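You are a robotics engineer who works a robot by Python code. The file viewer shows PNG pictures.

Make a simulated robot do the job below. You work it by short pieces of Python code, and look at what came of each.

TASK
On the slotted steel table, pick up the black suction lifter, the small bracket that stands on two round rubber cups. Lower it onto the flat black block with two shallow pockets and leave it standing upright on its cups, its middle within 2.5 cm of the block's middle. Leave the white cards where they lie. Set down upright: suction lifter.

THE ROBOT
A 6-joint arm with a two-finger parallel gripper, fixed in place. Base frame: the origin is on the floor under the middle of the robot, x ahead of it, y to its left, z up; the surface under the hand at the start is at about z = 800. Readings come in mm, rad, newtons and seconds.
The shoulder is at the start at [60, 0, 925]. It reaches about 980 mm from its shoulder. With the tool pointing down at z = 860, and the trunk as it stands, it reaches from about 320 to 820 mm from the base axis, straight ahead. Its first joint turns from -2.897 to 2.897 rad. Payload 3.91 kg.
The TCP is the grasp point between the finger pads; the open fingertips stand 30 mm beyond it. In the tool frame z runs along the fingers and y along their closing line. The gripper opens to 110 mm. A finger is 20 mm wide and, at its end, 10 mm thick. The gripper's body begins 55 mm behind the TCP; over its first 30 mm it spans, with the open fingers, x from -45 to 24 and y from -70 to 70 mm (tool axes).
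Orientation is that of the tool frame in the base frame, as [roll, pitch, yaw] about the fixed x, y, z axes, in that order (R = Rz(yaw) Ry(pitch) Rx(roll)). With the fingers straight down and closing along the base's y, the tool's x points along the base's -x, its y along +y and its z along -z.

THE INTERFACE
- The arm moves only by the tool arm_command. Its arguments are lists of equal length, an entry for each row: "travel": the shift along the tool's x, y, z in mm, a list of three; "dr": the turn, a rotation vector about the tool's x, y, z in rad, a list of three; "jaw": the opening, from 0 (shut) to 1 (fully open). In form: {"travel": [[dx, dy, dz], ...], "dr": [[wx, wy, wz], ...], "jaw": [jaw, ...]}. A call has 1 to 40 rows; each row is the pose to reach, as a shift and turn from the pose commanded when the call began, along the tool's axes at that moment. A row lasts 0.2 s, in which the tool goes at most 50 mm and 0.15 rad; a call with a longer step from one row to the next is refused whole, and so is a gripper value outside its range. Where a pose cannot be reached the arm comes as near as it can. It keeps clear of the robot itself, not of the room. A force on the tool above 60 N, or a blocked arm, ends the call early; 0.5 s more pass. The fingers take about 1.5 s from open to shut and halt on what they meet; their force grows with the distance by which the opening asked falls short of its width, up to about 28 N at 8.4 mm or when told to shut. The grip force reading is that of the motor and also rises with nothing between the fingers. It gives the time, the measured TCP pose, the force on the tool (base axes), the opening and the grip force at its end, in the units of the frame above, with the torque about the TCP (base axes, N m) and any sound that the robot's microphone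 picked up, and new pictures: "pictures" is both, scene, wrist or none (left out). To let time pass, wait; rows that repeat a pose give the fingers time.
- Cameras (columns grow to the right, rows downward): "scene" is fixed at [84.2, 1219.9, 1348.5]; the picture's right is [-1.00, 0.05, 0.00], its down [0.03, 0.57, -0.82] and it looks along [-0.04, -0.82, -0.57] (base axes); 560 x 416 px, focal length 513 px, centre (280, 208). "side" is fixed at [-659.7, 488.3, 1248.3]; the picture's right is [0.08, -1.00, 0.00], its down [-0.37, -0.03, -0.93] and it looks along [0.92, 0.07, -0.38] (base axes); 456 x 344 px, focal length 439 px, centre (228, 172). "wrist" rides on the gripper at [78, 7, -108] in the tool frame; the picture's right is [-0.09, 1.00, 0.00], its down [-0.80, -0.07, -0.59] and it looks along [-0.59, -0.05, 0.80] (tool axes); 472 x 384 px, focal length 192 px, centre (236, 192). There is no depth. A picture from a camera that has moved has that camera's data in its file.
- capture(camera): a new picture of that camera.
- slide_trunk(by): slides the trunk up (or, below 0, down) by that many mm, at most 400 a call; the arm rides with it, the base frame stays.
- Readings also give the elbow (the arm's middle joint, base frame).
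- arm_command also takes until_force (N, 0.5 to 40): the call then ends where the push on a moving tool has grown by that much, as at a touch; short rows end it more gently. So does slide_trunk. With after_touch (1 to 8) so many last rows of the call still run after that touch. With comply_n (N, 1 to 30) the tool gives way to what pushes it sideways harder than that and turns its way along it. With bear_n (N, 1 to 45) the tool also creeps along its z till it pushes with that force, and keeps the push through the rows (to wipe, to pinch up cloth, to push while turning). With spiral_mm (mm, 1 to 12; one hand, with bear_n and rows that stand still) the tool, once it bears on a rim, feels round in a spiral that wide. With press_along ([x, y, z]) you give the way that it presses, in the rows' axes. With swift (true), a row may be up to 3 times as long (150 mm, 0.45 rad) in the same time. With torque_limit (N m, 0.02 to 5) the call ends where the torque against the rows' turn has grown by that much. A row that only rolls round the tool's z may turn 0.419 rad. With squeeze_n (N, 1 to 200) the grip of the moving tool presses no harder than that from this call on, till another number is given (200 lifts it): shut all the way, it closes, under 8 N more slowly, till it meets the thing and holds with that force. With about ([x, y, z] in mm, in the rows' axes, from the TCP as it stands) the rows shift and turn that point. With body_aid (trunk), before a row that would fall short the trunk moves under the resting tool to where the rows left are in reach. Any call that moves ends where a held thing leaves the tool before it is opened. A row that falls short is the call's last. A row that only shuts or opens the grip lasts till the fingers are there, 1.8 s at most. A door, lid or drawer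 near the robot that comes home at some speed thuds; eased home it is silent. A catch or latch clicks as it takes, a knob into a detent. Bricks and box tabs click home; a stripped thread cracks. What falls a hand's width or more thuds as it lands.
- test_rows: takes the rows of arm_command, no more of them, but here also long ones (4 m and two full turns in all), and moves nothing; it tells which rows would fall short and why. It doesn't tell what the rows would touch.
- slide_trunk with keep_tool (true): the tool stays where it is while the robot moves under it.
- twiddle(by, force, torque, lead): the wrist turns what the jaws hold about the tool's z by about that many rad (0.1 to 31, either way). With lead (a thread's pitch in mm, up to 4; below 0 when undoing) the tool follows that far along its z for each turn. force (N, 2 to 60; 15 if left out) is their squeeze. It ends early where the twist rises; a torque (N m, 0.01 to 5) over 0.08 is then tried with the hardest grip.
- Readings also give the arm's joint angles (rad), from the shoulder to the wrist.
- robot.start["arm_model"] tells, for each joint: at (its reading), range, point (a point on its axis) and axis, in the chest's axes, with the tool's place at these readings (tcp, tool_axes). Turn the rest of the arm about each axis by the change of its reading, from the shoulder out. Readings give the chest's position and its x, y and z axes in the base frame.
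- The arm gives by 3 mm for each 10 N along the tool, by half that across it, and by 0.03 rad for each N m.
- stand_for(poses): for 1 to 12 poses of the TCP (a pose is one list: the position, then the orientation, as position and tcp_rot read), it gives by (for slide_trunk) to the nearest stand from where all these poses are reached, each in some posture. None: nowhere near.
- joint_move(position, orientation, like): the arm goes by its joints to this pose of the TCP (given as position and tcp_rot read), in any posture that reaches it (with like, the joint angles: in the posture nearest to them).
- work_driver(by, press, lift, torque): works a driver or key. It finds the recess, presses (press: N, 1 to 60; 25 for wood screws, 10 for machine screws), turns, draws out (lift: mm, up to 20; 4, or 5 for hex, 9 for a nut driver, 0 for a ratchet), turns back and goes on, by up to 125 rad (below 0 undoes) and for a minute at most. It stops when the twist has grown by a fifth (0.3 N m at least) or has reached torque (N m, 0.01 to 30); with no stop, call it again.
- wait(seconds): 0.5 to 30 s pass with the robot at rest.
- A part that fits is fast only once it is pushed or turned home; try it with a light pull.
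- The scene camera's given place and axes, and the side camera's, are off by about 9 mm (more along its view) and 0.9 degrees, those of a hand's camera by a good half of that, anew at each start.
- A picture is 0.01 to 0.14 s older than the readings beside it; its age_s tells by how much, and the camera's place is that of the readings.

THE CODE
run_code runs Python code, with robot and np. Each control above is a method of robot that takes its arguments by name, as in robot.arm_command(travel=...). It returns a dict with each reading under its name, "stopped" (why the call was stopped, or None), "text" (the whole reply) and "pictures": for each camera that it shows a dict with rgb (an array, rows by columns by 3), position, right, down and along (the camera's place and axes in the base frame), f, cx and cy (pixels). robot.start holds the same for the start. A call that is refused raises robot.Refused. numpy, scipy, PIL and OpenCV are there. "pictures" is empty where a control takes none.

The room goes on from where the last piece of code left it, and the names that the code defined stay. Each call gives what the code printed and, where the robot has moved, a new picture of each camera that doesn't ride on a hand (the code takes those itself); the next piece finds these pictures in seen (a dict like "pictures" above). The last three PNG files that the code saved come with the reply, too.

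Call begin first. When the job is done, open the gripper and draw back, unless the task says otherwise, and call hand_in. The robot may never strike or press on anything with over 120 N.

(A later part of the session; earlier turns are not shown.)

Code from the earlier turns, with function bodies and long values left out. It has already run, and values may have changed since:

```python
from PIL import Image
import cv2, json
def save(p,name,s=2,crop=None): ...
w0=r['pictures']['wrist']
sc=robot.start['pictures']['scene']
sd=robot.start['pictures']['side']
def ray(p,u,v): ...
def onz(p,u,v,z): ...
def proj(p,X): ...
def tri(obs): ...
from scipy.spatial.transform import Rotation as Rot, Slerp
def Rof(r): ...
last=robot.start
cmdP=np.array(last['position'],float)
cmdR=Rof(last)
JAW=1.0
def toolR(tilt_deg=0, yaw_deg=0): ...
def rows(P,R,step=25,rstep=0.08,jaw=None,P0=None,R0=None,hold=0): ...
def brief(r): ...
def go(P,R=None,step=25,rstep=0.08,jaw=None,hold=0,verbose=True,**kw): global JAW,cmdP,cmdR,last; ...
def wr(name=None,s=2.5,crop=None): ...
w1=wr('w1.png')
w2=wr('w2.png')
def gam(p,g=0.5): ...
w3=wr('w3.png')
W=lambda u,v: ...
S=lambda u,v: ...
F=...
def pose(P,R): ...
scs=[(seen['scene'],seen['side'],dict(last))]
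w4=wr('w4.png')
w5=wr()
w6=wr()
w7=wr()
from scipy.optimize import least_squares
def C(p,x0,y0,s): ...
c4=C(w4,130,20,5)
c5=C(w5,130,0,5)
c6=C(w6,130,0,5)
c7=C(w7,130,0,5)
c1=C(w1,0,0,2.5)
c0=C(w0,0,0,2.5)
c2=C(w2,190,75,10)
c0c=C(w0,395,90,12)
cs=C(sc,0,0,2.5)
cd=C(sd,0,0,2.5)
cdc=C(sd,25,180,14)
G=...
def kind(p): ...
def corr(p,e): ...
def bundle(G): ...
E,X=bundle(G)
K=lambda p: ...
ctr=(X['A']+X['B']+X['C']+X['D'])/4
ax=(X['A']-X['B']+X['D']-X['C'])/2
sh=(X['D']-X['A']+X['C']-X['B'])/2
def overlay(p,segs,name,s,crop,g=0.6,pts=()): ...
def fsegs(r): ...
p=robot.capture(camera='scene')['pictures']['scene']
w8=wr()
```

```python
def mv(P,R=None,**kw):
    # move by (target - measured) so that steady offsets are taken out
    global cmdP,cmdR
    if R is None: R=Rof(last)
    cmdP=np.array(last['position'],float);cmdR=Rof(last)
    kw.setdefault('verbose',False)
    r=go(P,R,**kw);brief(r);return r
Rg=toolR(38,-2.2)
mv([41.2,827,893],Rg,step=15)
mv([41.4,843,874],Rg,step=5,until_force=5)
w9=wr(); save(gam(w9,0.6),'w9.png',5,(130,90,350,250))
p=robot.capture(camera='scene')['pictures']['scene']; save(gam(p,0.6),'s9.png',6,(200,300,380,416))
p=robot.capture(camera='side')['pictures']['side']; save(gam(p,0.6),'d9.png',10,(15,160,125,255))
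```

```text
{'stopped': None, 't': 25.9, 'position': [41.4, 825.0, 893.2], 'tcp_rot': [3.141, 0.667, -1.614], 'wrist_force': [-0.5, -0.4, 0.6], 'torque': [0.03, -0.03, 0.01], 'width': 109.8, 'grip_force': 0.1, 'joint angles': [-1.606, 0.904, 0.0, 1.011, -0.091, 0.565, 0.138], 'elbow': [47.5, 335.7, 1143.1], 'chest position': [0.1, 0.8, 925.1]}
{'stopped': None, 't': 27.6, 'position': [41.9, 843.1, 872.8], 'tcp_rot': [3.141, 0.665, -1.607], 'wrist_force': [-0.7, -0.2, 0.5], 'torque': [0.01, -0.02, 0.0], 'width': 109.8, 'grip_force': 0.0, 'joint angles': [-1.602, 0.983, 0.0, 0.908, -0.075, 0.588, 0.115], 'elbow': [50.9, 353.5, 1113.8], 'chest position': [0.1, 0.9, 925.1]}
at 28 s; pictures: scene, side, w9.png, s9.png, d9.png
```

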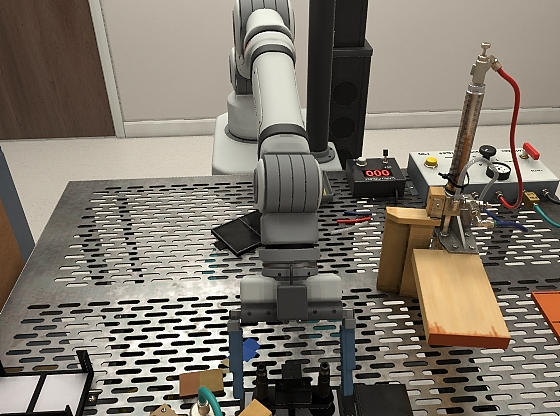

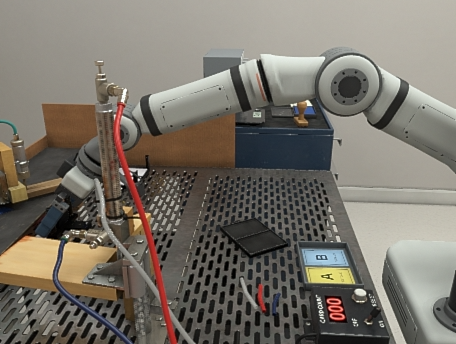

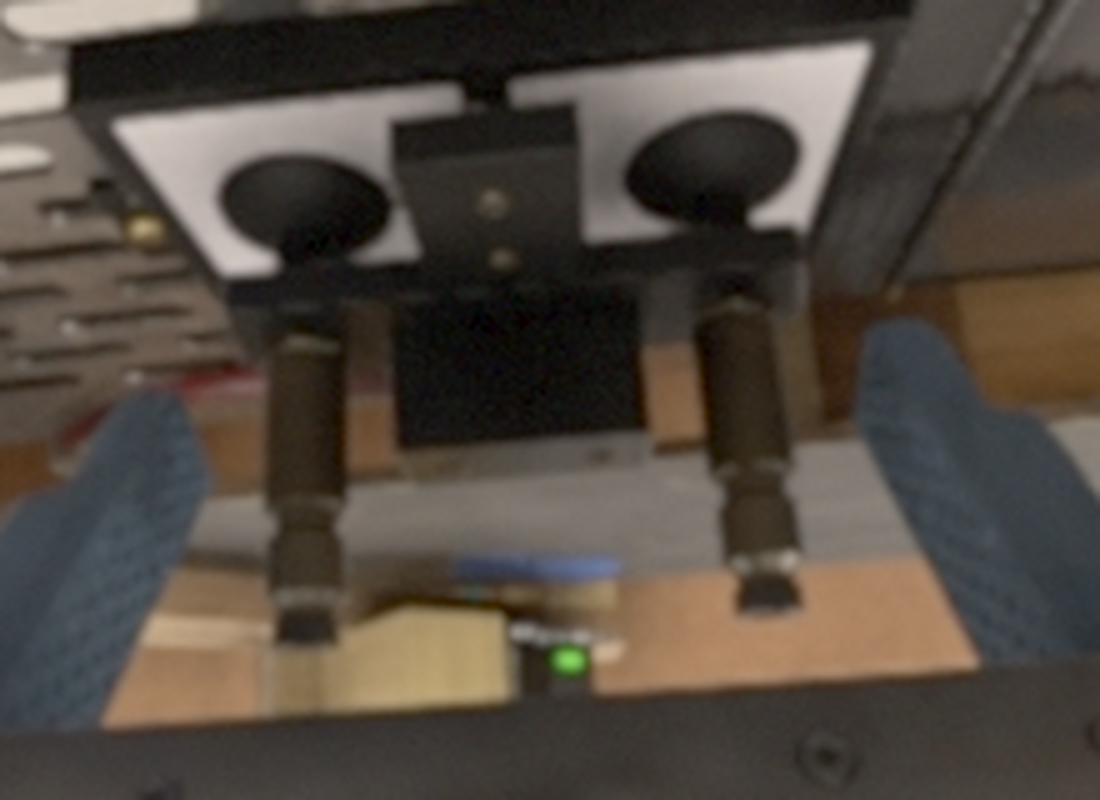

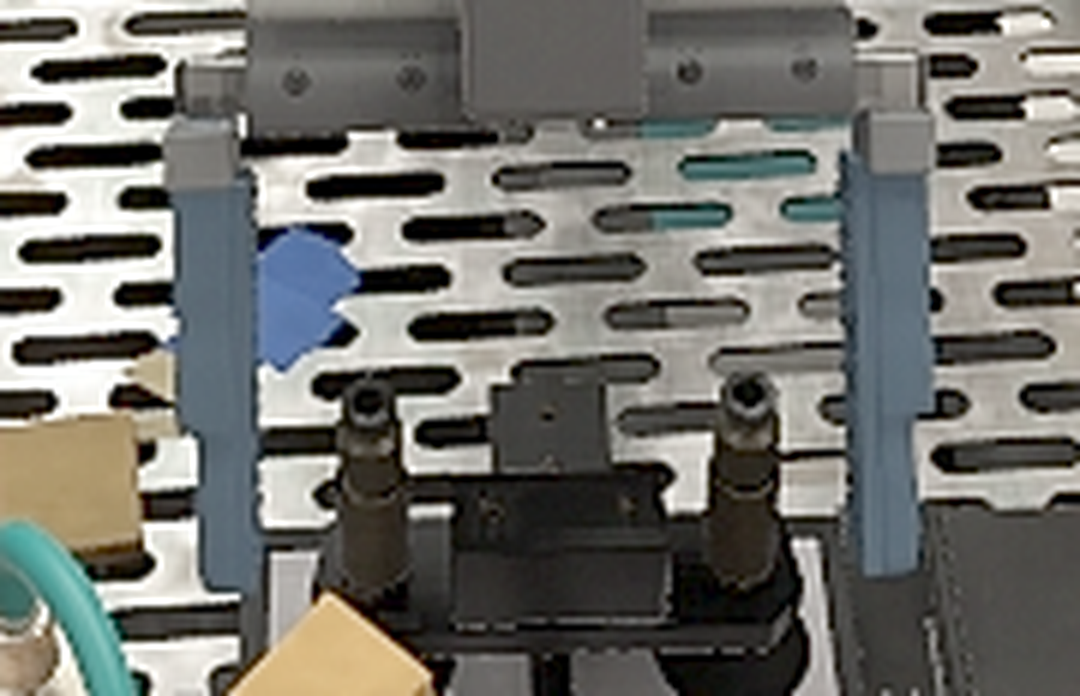

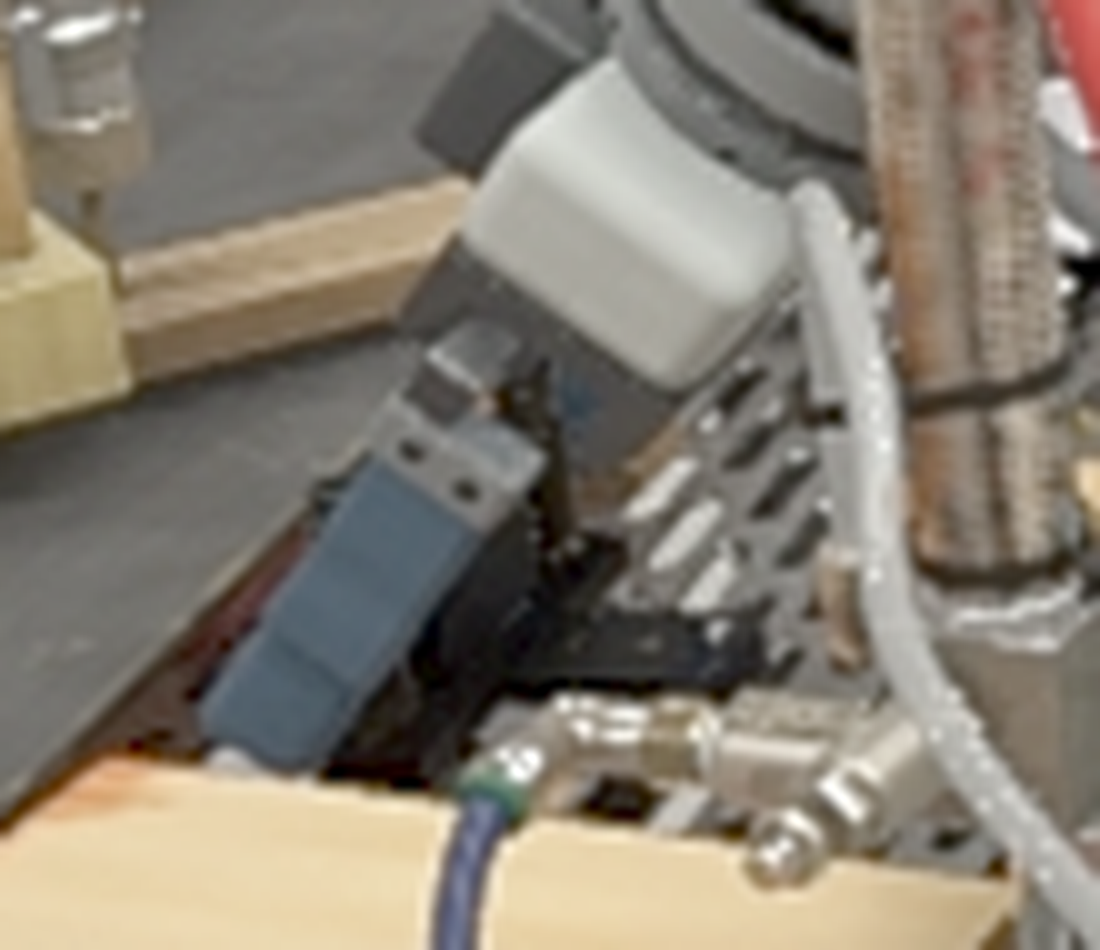

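```python
def jaws(vals,**kw):
    global JAW,last
    r=robot.arm_command(travel=[[0,0,0]]*len(vals),dr=[[0,0,0]]*len(vals),jaw=list(map(float,vals)),**kw);JAW=float(vals[-1]);last=r;brief(r);return r
r0=robot.wait(seconds=1);brief(r0)
jaws([0.9,0.82,0.82])
jaws([0.78,0.75,0.72,0.69,0.66,0.6,0.6],squeeze_n=24)
w10=wr(); save(gam(w10,0.6),'w10.png',5,(130,90,350,250))
p=robot.capture(camera='scene')['pictures']['scene']; save(gam(p,0.6),'s10.png',6,(200,300,380,416))
```

```text
{'stopped': None, 't': 28.6, 'position': [41.8, 843.1, 872.6], 'tcp_rot': [3.141, 0.665, -1.607], 'wrist_force': [0.0, -0.8, -0.1], 'torque': [0.03, -0.02, 0.0], 'width': 109.8, 'grip_force': 0.0, 'joint angles': [-1.602, 0.983, 0.0, 0.909, -0.075, 0.588, 0.115], 'elbow': [50.9, 353.5, 1113.8], 'chest position': [0.1, 1.0, 925.0]}
{'stopped': None, 't': 29.7, 'position': [41.7, 843.4, 872.3], 'tcp_rot': [-3.141, 0.655, -1.605], 'wrist_force': [0.2, -0.7, -0.4], 'torque': [-0.01, 0.03, -0.03], 'width': 90.0, 'grip_force': 0.0, 'joint angles': [-1.602, 0.99, 0.0, 0.894, -0.072, 0.606, 0.113], 'elbow': [48.8, 356.1, 1111.9], 'chest position': [0.1, 1.0, 925.0]}
{'stopped': None, 't': 31.5, 'position': [42.1, 843.8, 873.3], 'tcp_rot': [-3.141, 0.655, -1.605], 'wrist_force': [0.6, -0.3, 0.1], 'torque': [0.02, 0.05, 0.0], 'width': 81.6, 'grip_force': 21.8, 'joint angles': [-1.602, 0.99, 0.0, 0.892, -0.072, 0.607, 0.112], 'elbow': [48.8, 356.1, 1111.9], 'chest position': [0.2, 1.0, 925.0]}
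at 32 s; pictures: scene, side, w10.png, s10.png
```

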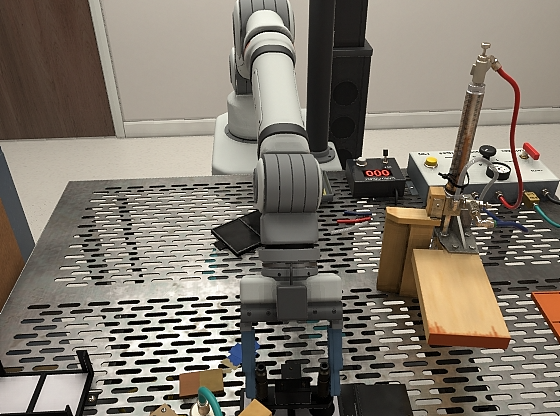

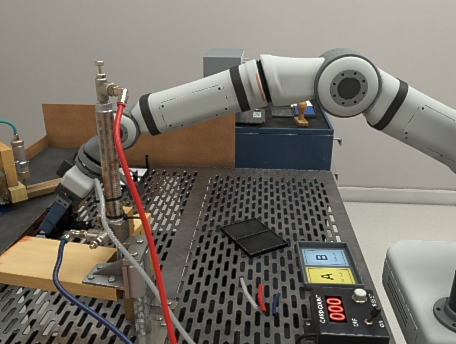

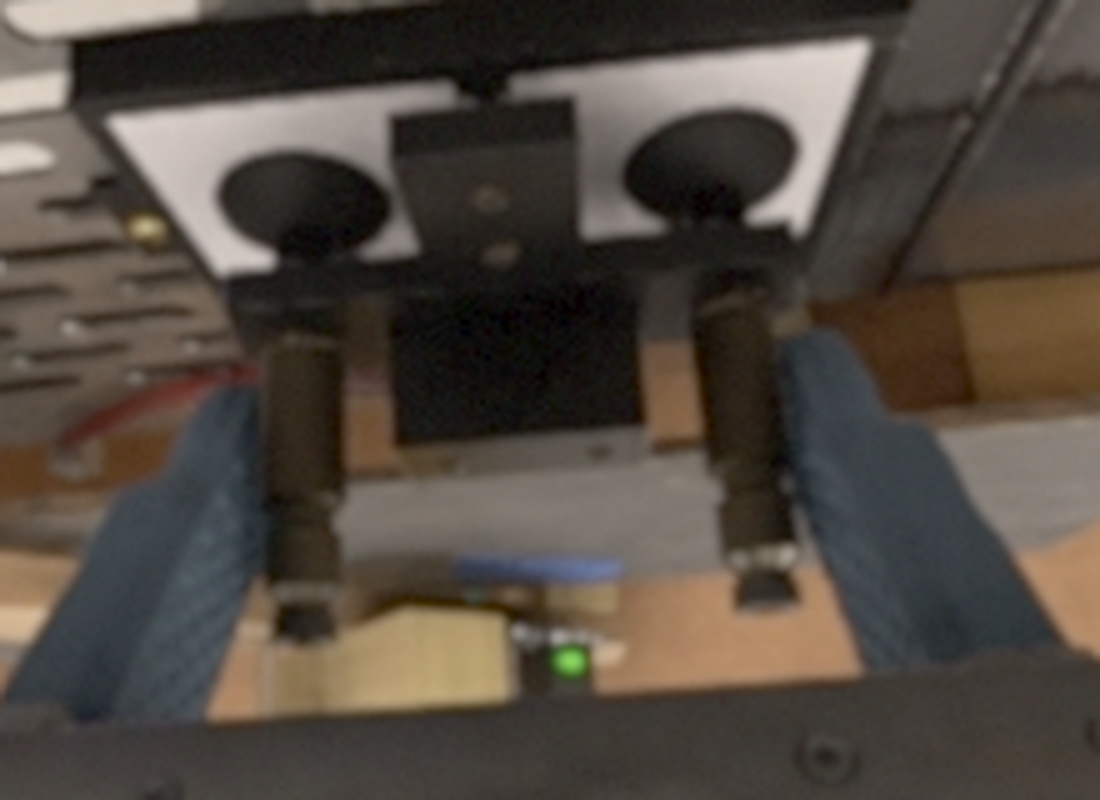

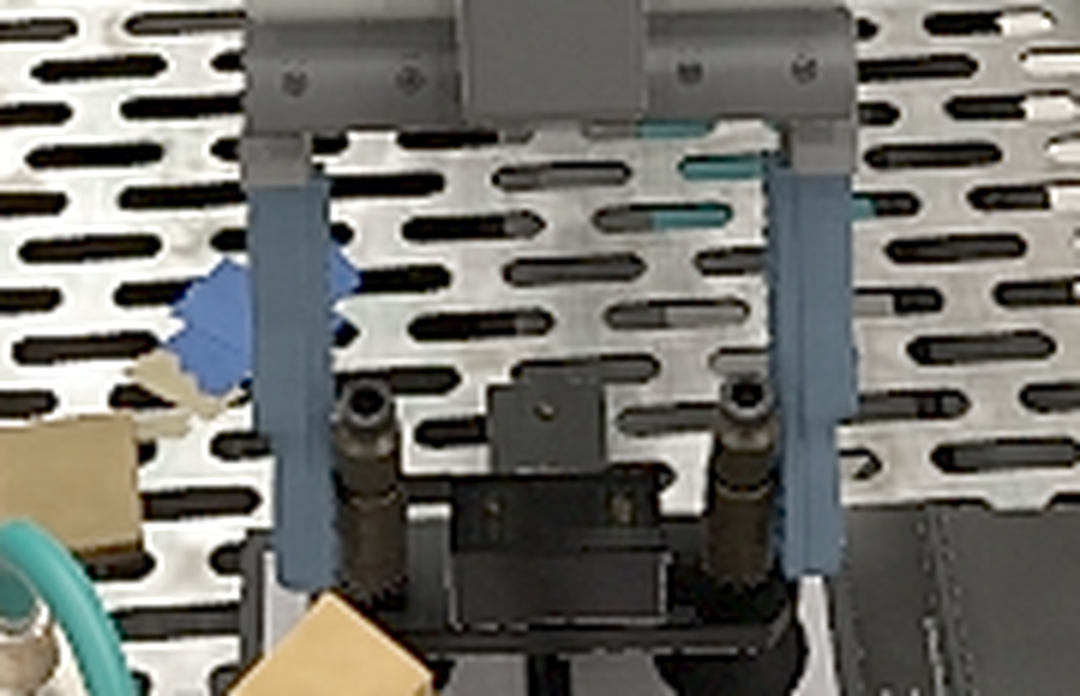

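```python
grasp=dict(last); Pg=np.array(last['position']); Rgm=Rof(last)
mv(Pg+[0,0,15],Rgm,step=2.5)
r=robot.wait(seconds=1);brief(r);last=r
w11=wr(); save(gam(w11,0.6),'w11.png',5,(130,70,350,250))
p=robot.capture(camera='scene')['pictures']['scene']; save(gam(p,0.6),'s11.png',6,(200,300,380,416))
```

```text
{'stopped': None, 't': 32.9, 'position': [41.6, 843.9, 887.3], 'tcp_rot': [-3.141, 0.655, -1.605], 'wrist_force': [-0.4, 0.0, -1.7], 'torque': [-0.01, 0.02, -0.05], 'width': 81.6, 'grip_force': 21.6, 'joint angles': [-1.602, 0.977, 0.0, 0.876, -0.068, 0.637, 0.108], 'elbow': [50.5, 353.7, 1116.8], 'chest position': [0.1, 1.1, 925.1]}
{'stopped': None, 't': 33.9, 'position': [39.7, 842.5, 888.2], 'tcp_rot': [-3.141, 0.655, -1.605], 'wrist_force': [-0.4, -0.7, -1.2], 'torque': [-0.01, -0.02, 0.02], 'width': 81.6, 'grip_force': 22.0, 'joint angles': [-1.602, 0.977, 0.0, 0.874, -0.068, 0.637, 0.108], 'elbow': [50.5, 353.7, 1116.8], 'chest position': [0.1, 1.1, 925.0]}
at 34 s; pictures: scene, side, w11.png, s11.png
```

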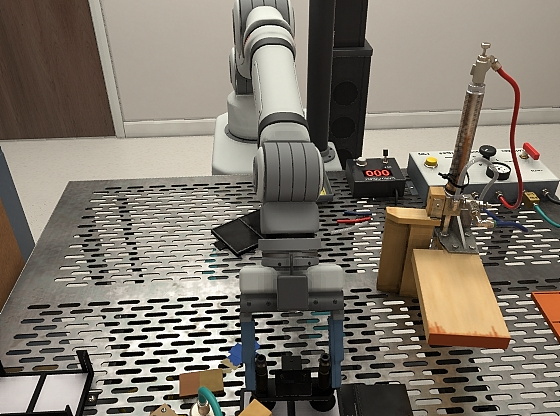

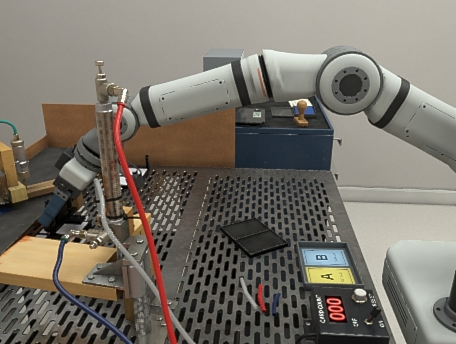

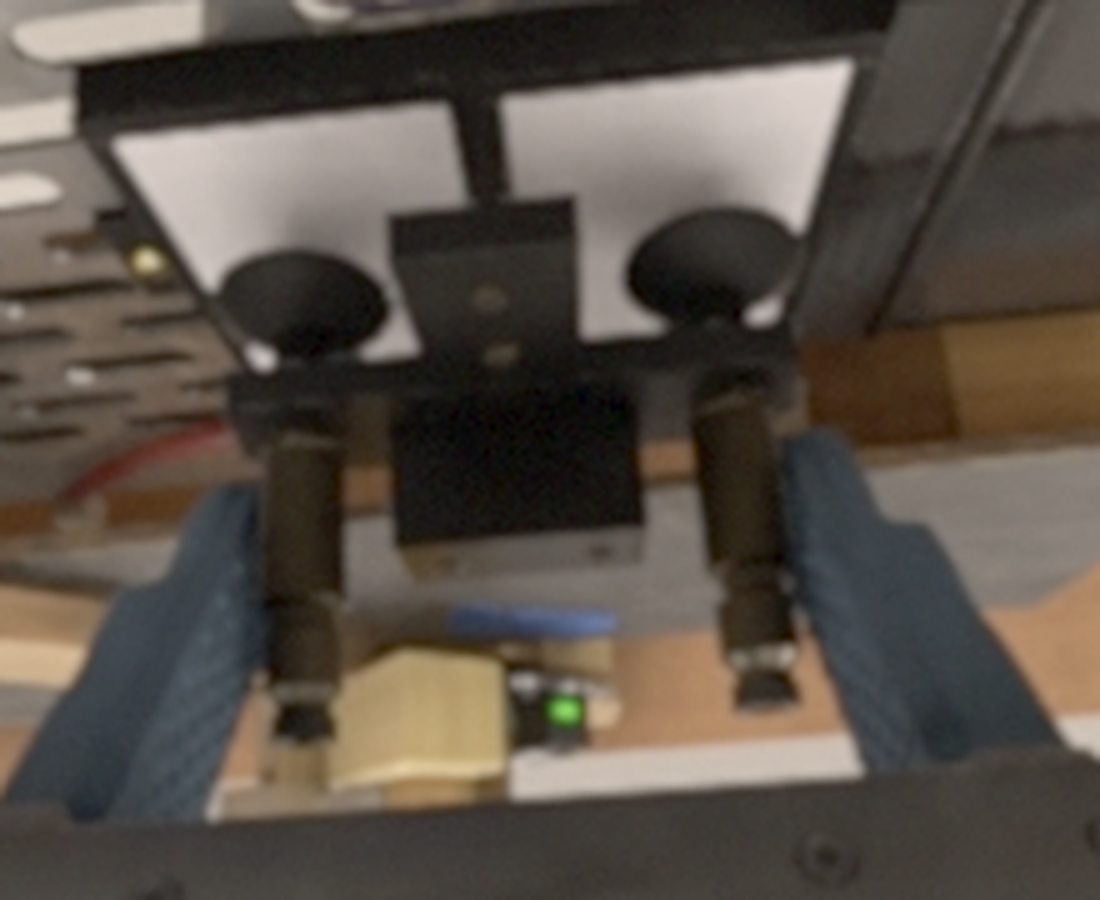

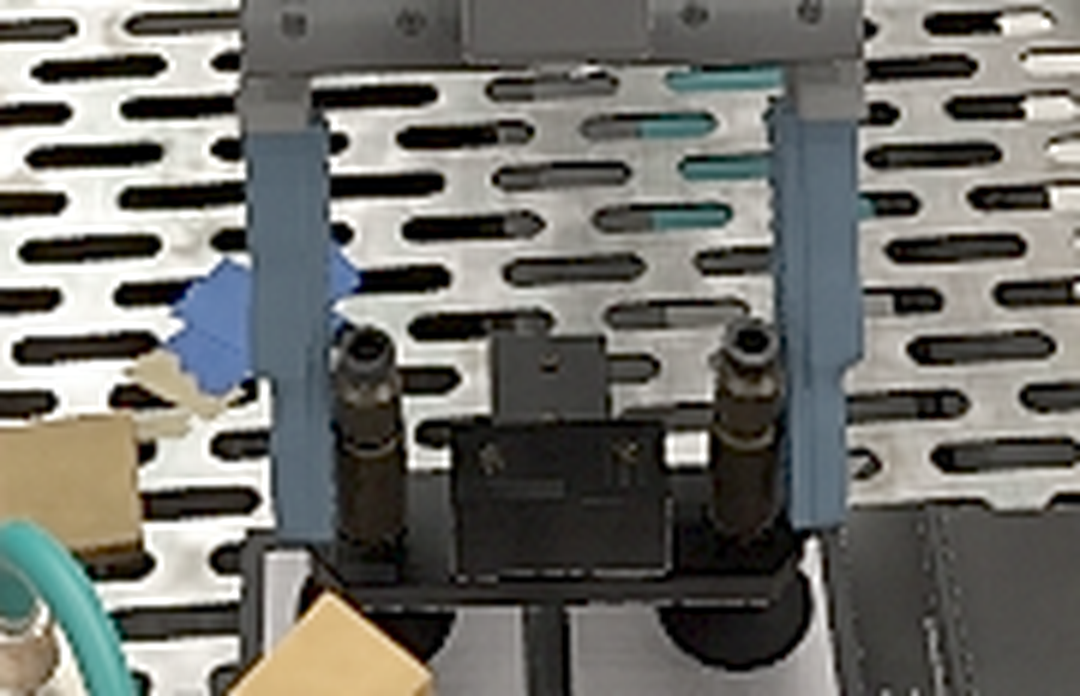

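```python
Rz=lambda d:Rot.from_euler('z',d,degrees=True).as_matrix()
Rp=Rz(33.8+2.1)@Rg
n=np.array([-np.sin(np.radians(33.8)),np.cos(np.radians(33.8)),0]); a=np.array([n[1],-n[0],0])
Pp=np.array([ctr[0],ctr[1],0])+(6-9)*n
mv([42,825,915],Rg,step=8)
mv([60,720,930],Rg,step=15)
print(robot.test_rows(**rows([80,620,930],Rp,15,0.05))['text'])
mv([80,620,930],Rp,step=15,rstep=0.05)
print(robot.test_rows(**rows(Pp+[0,0,900],Rp,15,0.05))['text'])
mv(Pp+[0,0,900],Rp,step=15,rstep=0.05)
w12=wr(); save(gam(w12,0.6),'w12.png',5,(130,40,350,250))
```

```text
{'stopped': None, 't': 35.4, 'position': [43.6, 825.3, 914.7], 'tcp_rot': [3.139, 0.662, -1.613], 'wrist_force': [-0.8, -0.4, -0.6], 'torque': [0.0, -0.03, 0.01], 'width': 81.6, 'grip_force': 21.4, 'joint angles': [-1.6, 0.888, 0.0, 0.976, -0.077, 0.616, 0.122], 'elbow': [49.3, 335.7, 1146.2], 'chest position': [0.1, 1.2, 925.0]}
!! t: 37.5
position: [59.4, 727.2, 929.4]
tcp_rot: [-3.141, 0.665, -1.615]
wrist_force: [0.3, -0.4, 0.2]
torque: [0.0, 0.0, -0.03]
width: 65.8
grip_force: 0.1
joint angles: [-1.581, 0.6, 0.0, 1.466, -0.08, 0.414, 0.115]
elbow: [60.1, 254.4, 1232.4]
joints allow a turn about the tool's z of: [2.793, -3.142]
trunk travel left (down, up): [-350.0, 260.0]
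chest position: [0.2, 0.9, 925.0]
chest axes: [[1.0, 0.0, 0.0], [0.0, 1.0, 0.0001], [0.0, -0.0001, 1.0]]
stopped in row 8: the held thing left the tool; the commanded pose is now the measured one
{'stopped': 'stopped in row 8: the held thing left the tool; the commanded pose is now the measured one', 't': 37.5, 'position': [59.4, 727.2, 929.4], 'tcp_rot': [-3.141, 0.665, -1.615], 'wrist_force': [0.3, -0.4, 0.2], 'torque': [0.0, 0.0, -0.03], 'width': 65.8, 'grip_force': 0.1, 'joint angles': [-1.581, 0.6, 0.0, 1.466, -0.08, 0.414, 0.115], 'elbow': [60.1, 254.4, 1232.4], 'chest position': [0.2, 0.9, 925.0]}
every row is in reach
{'stopped': None, 't': 40.5, 'position': [78.8, 619.7, 931.7], 'tcp_rot': [3.136, 0.668, -0.982], 'wrist_force': [-0.1, -0.4, 0.2], 'torque': [0.0, 0.02, -0.01], 'width': 65.8, 'grip_force': 0.1, 'joint angles': [-1.396, 0.424, 0.0, 1.761, 0.841, 0.618, -1.384], 'elbow': [94.7, 197.0, 1276.7], 'chest position': [0.2, 0.9, 925.0]}
every row is in reach
{'stopped': None, 't': 42.8, 'position': [86.8, 489.4, 897.0], 'tcp_rot': [-3.137, 0.663, -0.978], 'wrist_force': [0.4, 0.0, -0.2], 'torque': [-0.01, -0.01, -0.02], 'width': 65.8, 'grip_force': 0.1, 'joint angles': [-1.326, 0.208, 0.0, 2.194, 1.112, 0.531, -1.768], 'elbow': [91.3, 114.9, 1310.3], 'chest position': [0.2, 1.1, 925.1]}
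at 43 s; pictures: scene, side, w12.png
```

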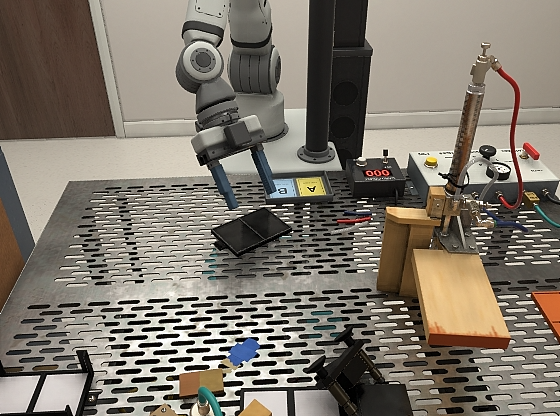

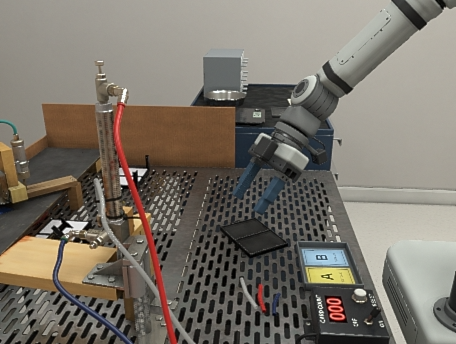

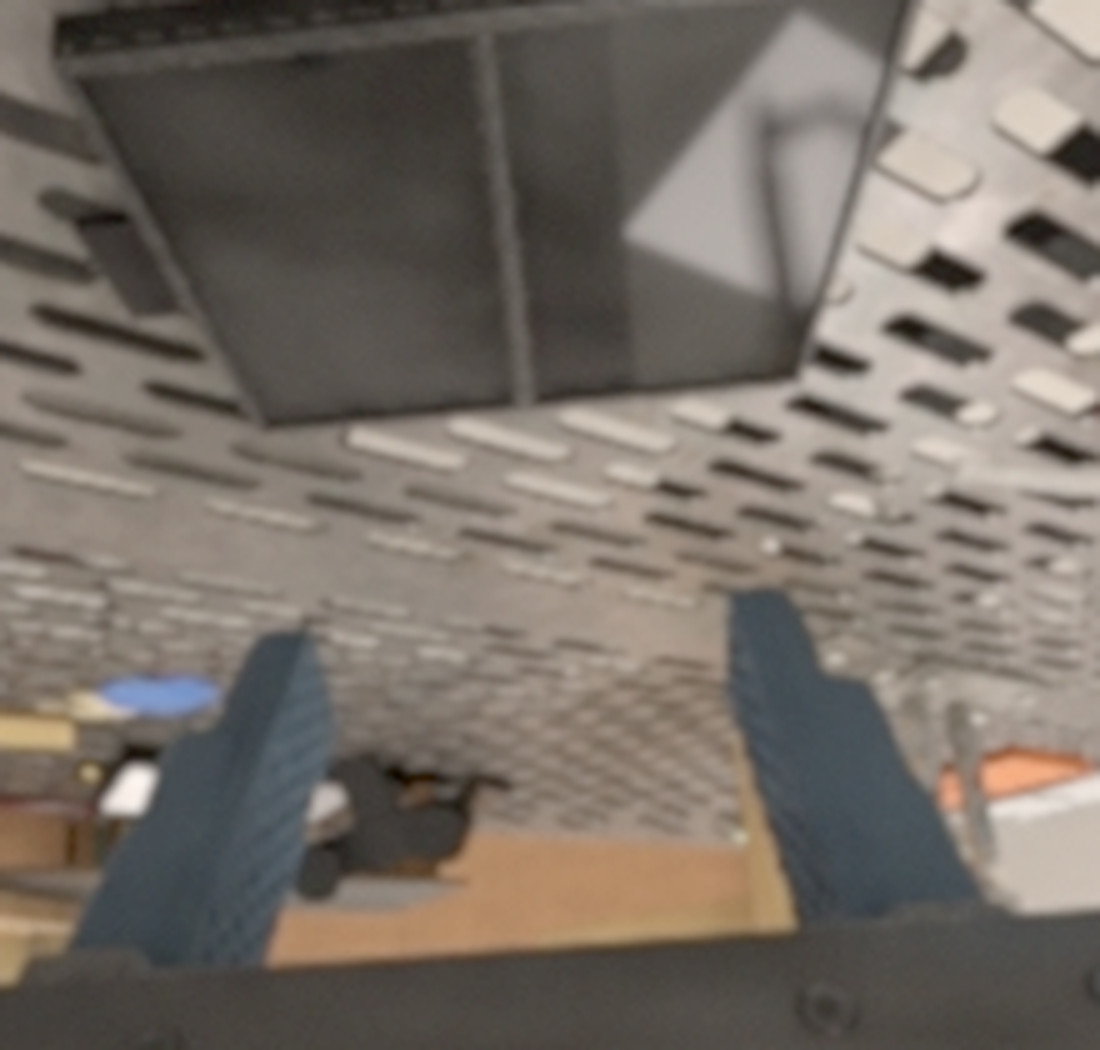

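```python
_mv=mv
def mv(P,R=None,ok=False,**kw):
    r=_mv(P,R,**kw)
    if r['stopped'] and not ok: raise RuntimeError(r['stopped'])
    return r
save(gam(seen['scene'],0.6),'s12.png',7,(220,310,420,416))
save(gam(seen['side'],0.6),'d12.png',10,(15,180,135,270))
mv([70,620,950],toolR(20,20),jaw=1.0)
mv([30,760,950],toolR(20,0))
w13=wr(); save(gam(w13,0.6),'w13.png',5,(130,40,350,250))
```

```text
{'stopped': None, 't': 44.5, 'position': [69.0, 621.6, 953.0], 'tcp_rot': [-3.137, 0.34, -1.232], 'wrist_force': [0.5, -0.3, -0.4], 'torque': [-0.01, 0.01, -0.03], 'width': 110.0, 'grip_force': 0.1, 'joint angles': [-1.515, 0.447, 0.0, 1.566, 0.173, 0.819, -0.496], 'elbow': [71.8, 207.3, 1267.1], 'chest position': [0.1, 1.0, 925.0]}
{'stopped': None, 't': 46.1, 'position': [29.3, 757.6, 951.0], 'tcp_rot': [3.14, 0.352, -1.564], 'wrist_force': [0.5, -0.4, 1.0], 'torque': [0.0, -0.03, -0.03], 'width': 110.0, 'grip_force': 0.0, 'joint angles': [-1.614, 0.812, 0.0, 0.939, -0.01, 1.037, 0.04], 'elbow': [45.3, 313.3, 1170.5], 'chest position': [0.1, 0.9, 925.1]}
at 46 s; pictures: scene, side, s12.png, d12.png, w13.png
```

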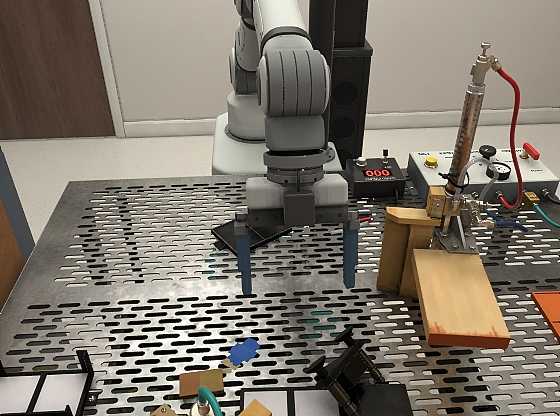

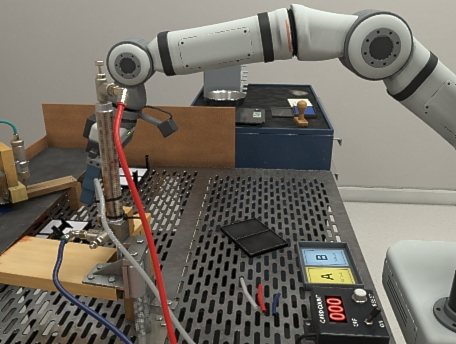

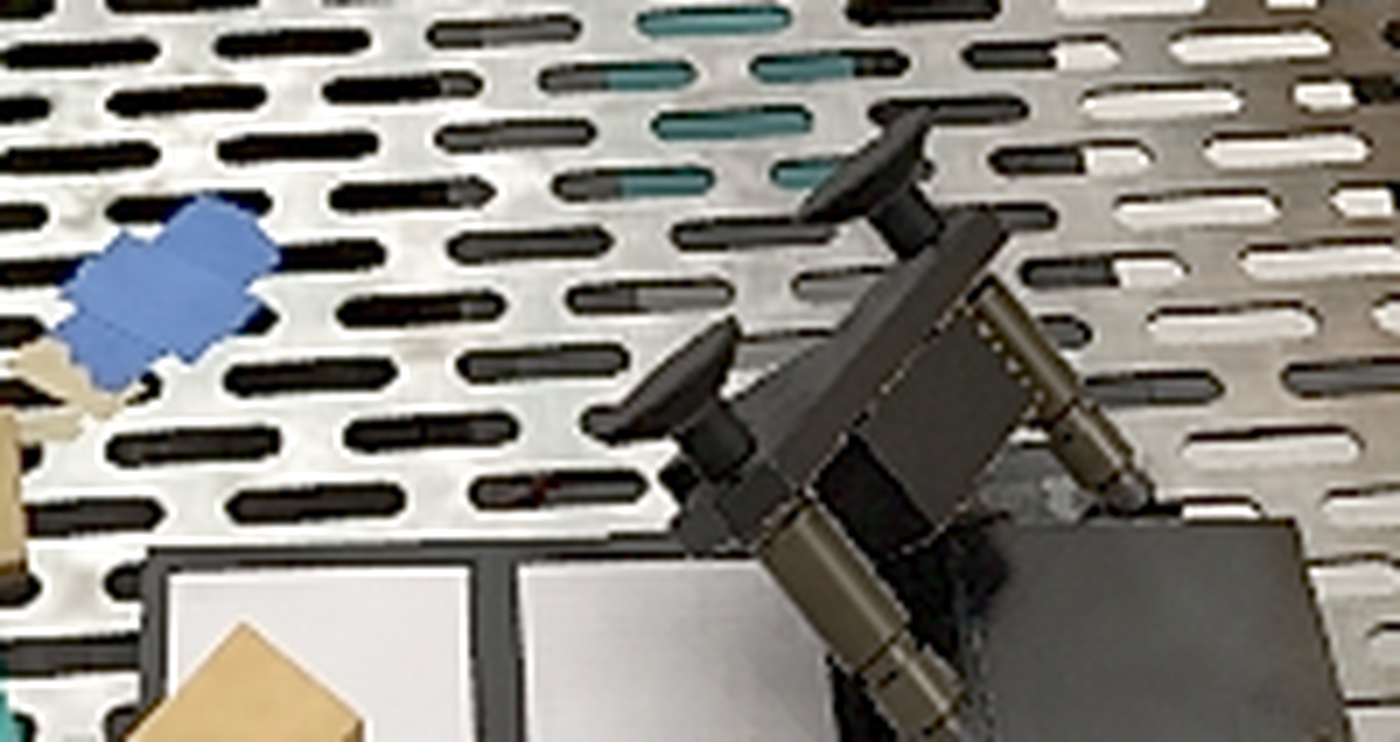

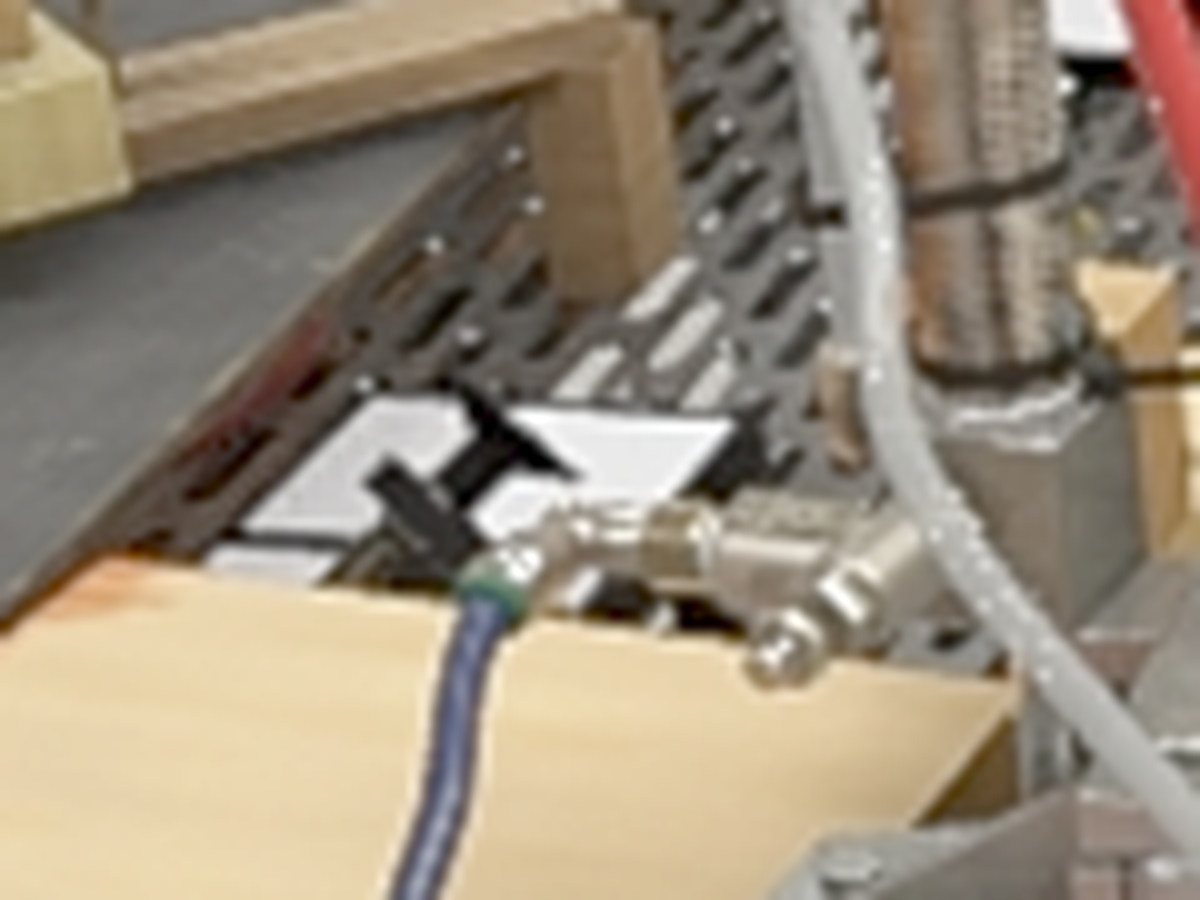

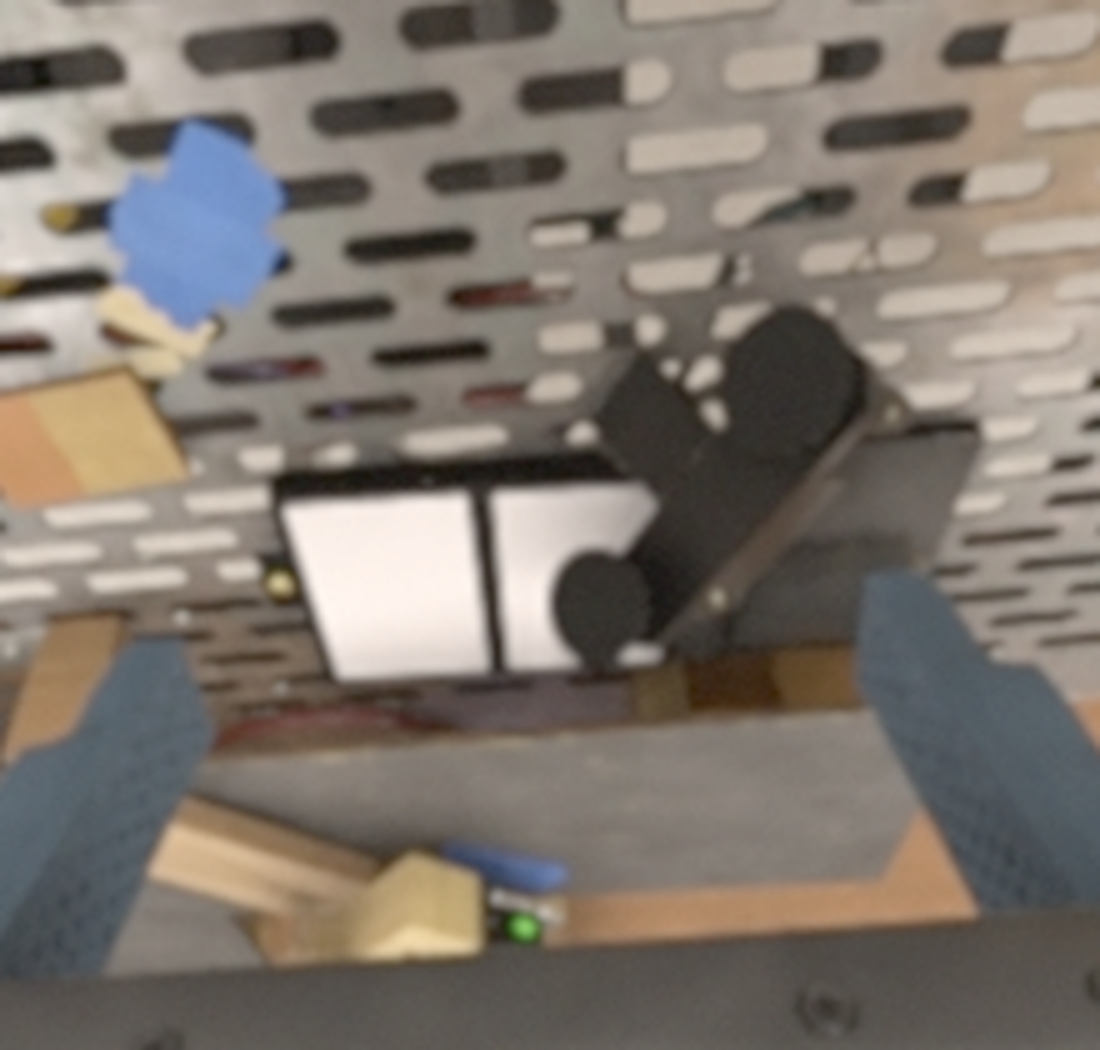

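```python
sc2=seen['scene'];sd2=seen['side']
T=lambda obs:tri([(K(p),u,v) for p,u,v in obs])
print('board corner',T([cs(1072,836),cd(80,590),(w3,1070/2.5,443/2.5),(w2,912/2.5,340/2.5)]))
for z in (920,930): print([onz(K(sc),u/2.5,v/2.5,z) for u,v in [(1072,836),(1276,845),(1032,623),(1197,633),(965,520),(975,545)]])
print('stand foot',onz(K(sc),943/2.5,722/2.5,800))
print('cyl top',T([cs(1215,112),cd(248,155)]))
save(w13,'w13f.png',2.5)
mv([110,790,930],toolR(25,25))
w14=wr(); save(gam(w14,0.6),'w14.png',5,(170,60,400,250))
mv([0,770,915],toolR(25,-8))
w15=wr(); save(gam(w15,0.6),'w15.png',5,(140,50,370,240))
```

```text
board corner (array([-111.37,  826.46,  903.55]), [array([-1.8, -3.4]), array([-3.8,  0.2]), array([ 0.6, -0.8]), array([-1.2, -1.9])])
[array([-104.9 ,  845.77,  920.  ]), array([-189.77,  857.01,  920.  ]), array([-128.03,  701.56,  920.  ]), array([-210.55,  716.15,  920.  ]), array([-115.54,  604.49,  920.  ]), array([-115.3 ,  629.82,  920.  ])]
[array([-100.68,  854.45,  930.  ]), array([-183.54,  865.43,  930.  ]), array([-123.26,  713.63,  930.  ]), array([-203.83,  727.88,  930.  ]), array([-111.06,  618.85,  930.  ]), array([-110.82,  643.58,  930.  ])]
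stand foot [-104.79  646.79  800.  ]
cyl top (array([-186.48,  660.93, 1172.93]), [array([-0.1, -0.4]), array([-0.2,  0.4])])
{'stopped': None, 't': 47.8, 'position': [109.9, 790.5, 927.9], 'tcp_rot': [-3.137, 0.44, -1.128], 'wrist_force': [0.6, 0.1, 0.7], 'torque': [-0.01, 0.0, -0.03], 'width': 110.0, 'grip_force': 0.0, 'joint angles': [-1.449, 0.942, 0.0, 0.77, 0.26, 1.063, -0.648], 'elbow': [104.5, 342.3, 1128.0], 'chest position': [0.0, 0.9, 925.1]}
{'stopped': None, 't': 49.9, 'position': [-0.9, 770.4, 917.3], 'tcp_rot': [3.136, 0.438, -1.712], 'wrist_force': [0.4, 0.4, 0.5], 'torque': [0.05, -0.02, 0.01], 'width': 110.0, 'grip_force': 0.0, 'joint angles': [-1.674, 0.834, 0.0, 1.009, -0.127, 0.874, 0.304], 'elbow': [26.0, 317.4, 1166.2], 'chest position': [0.1, 0.9, 925.1]}
at 50 s; pictures: scene, side, w13f.png, w14.png, w15.png
```

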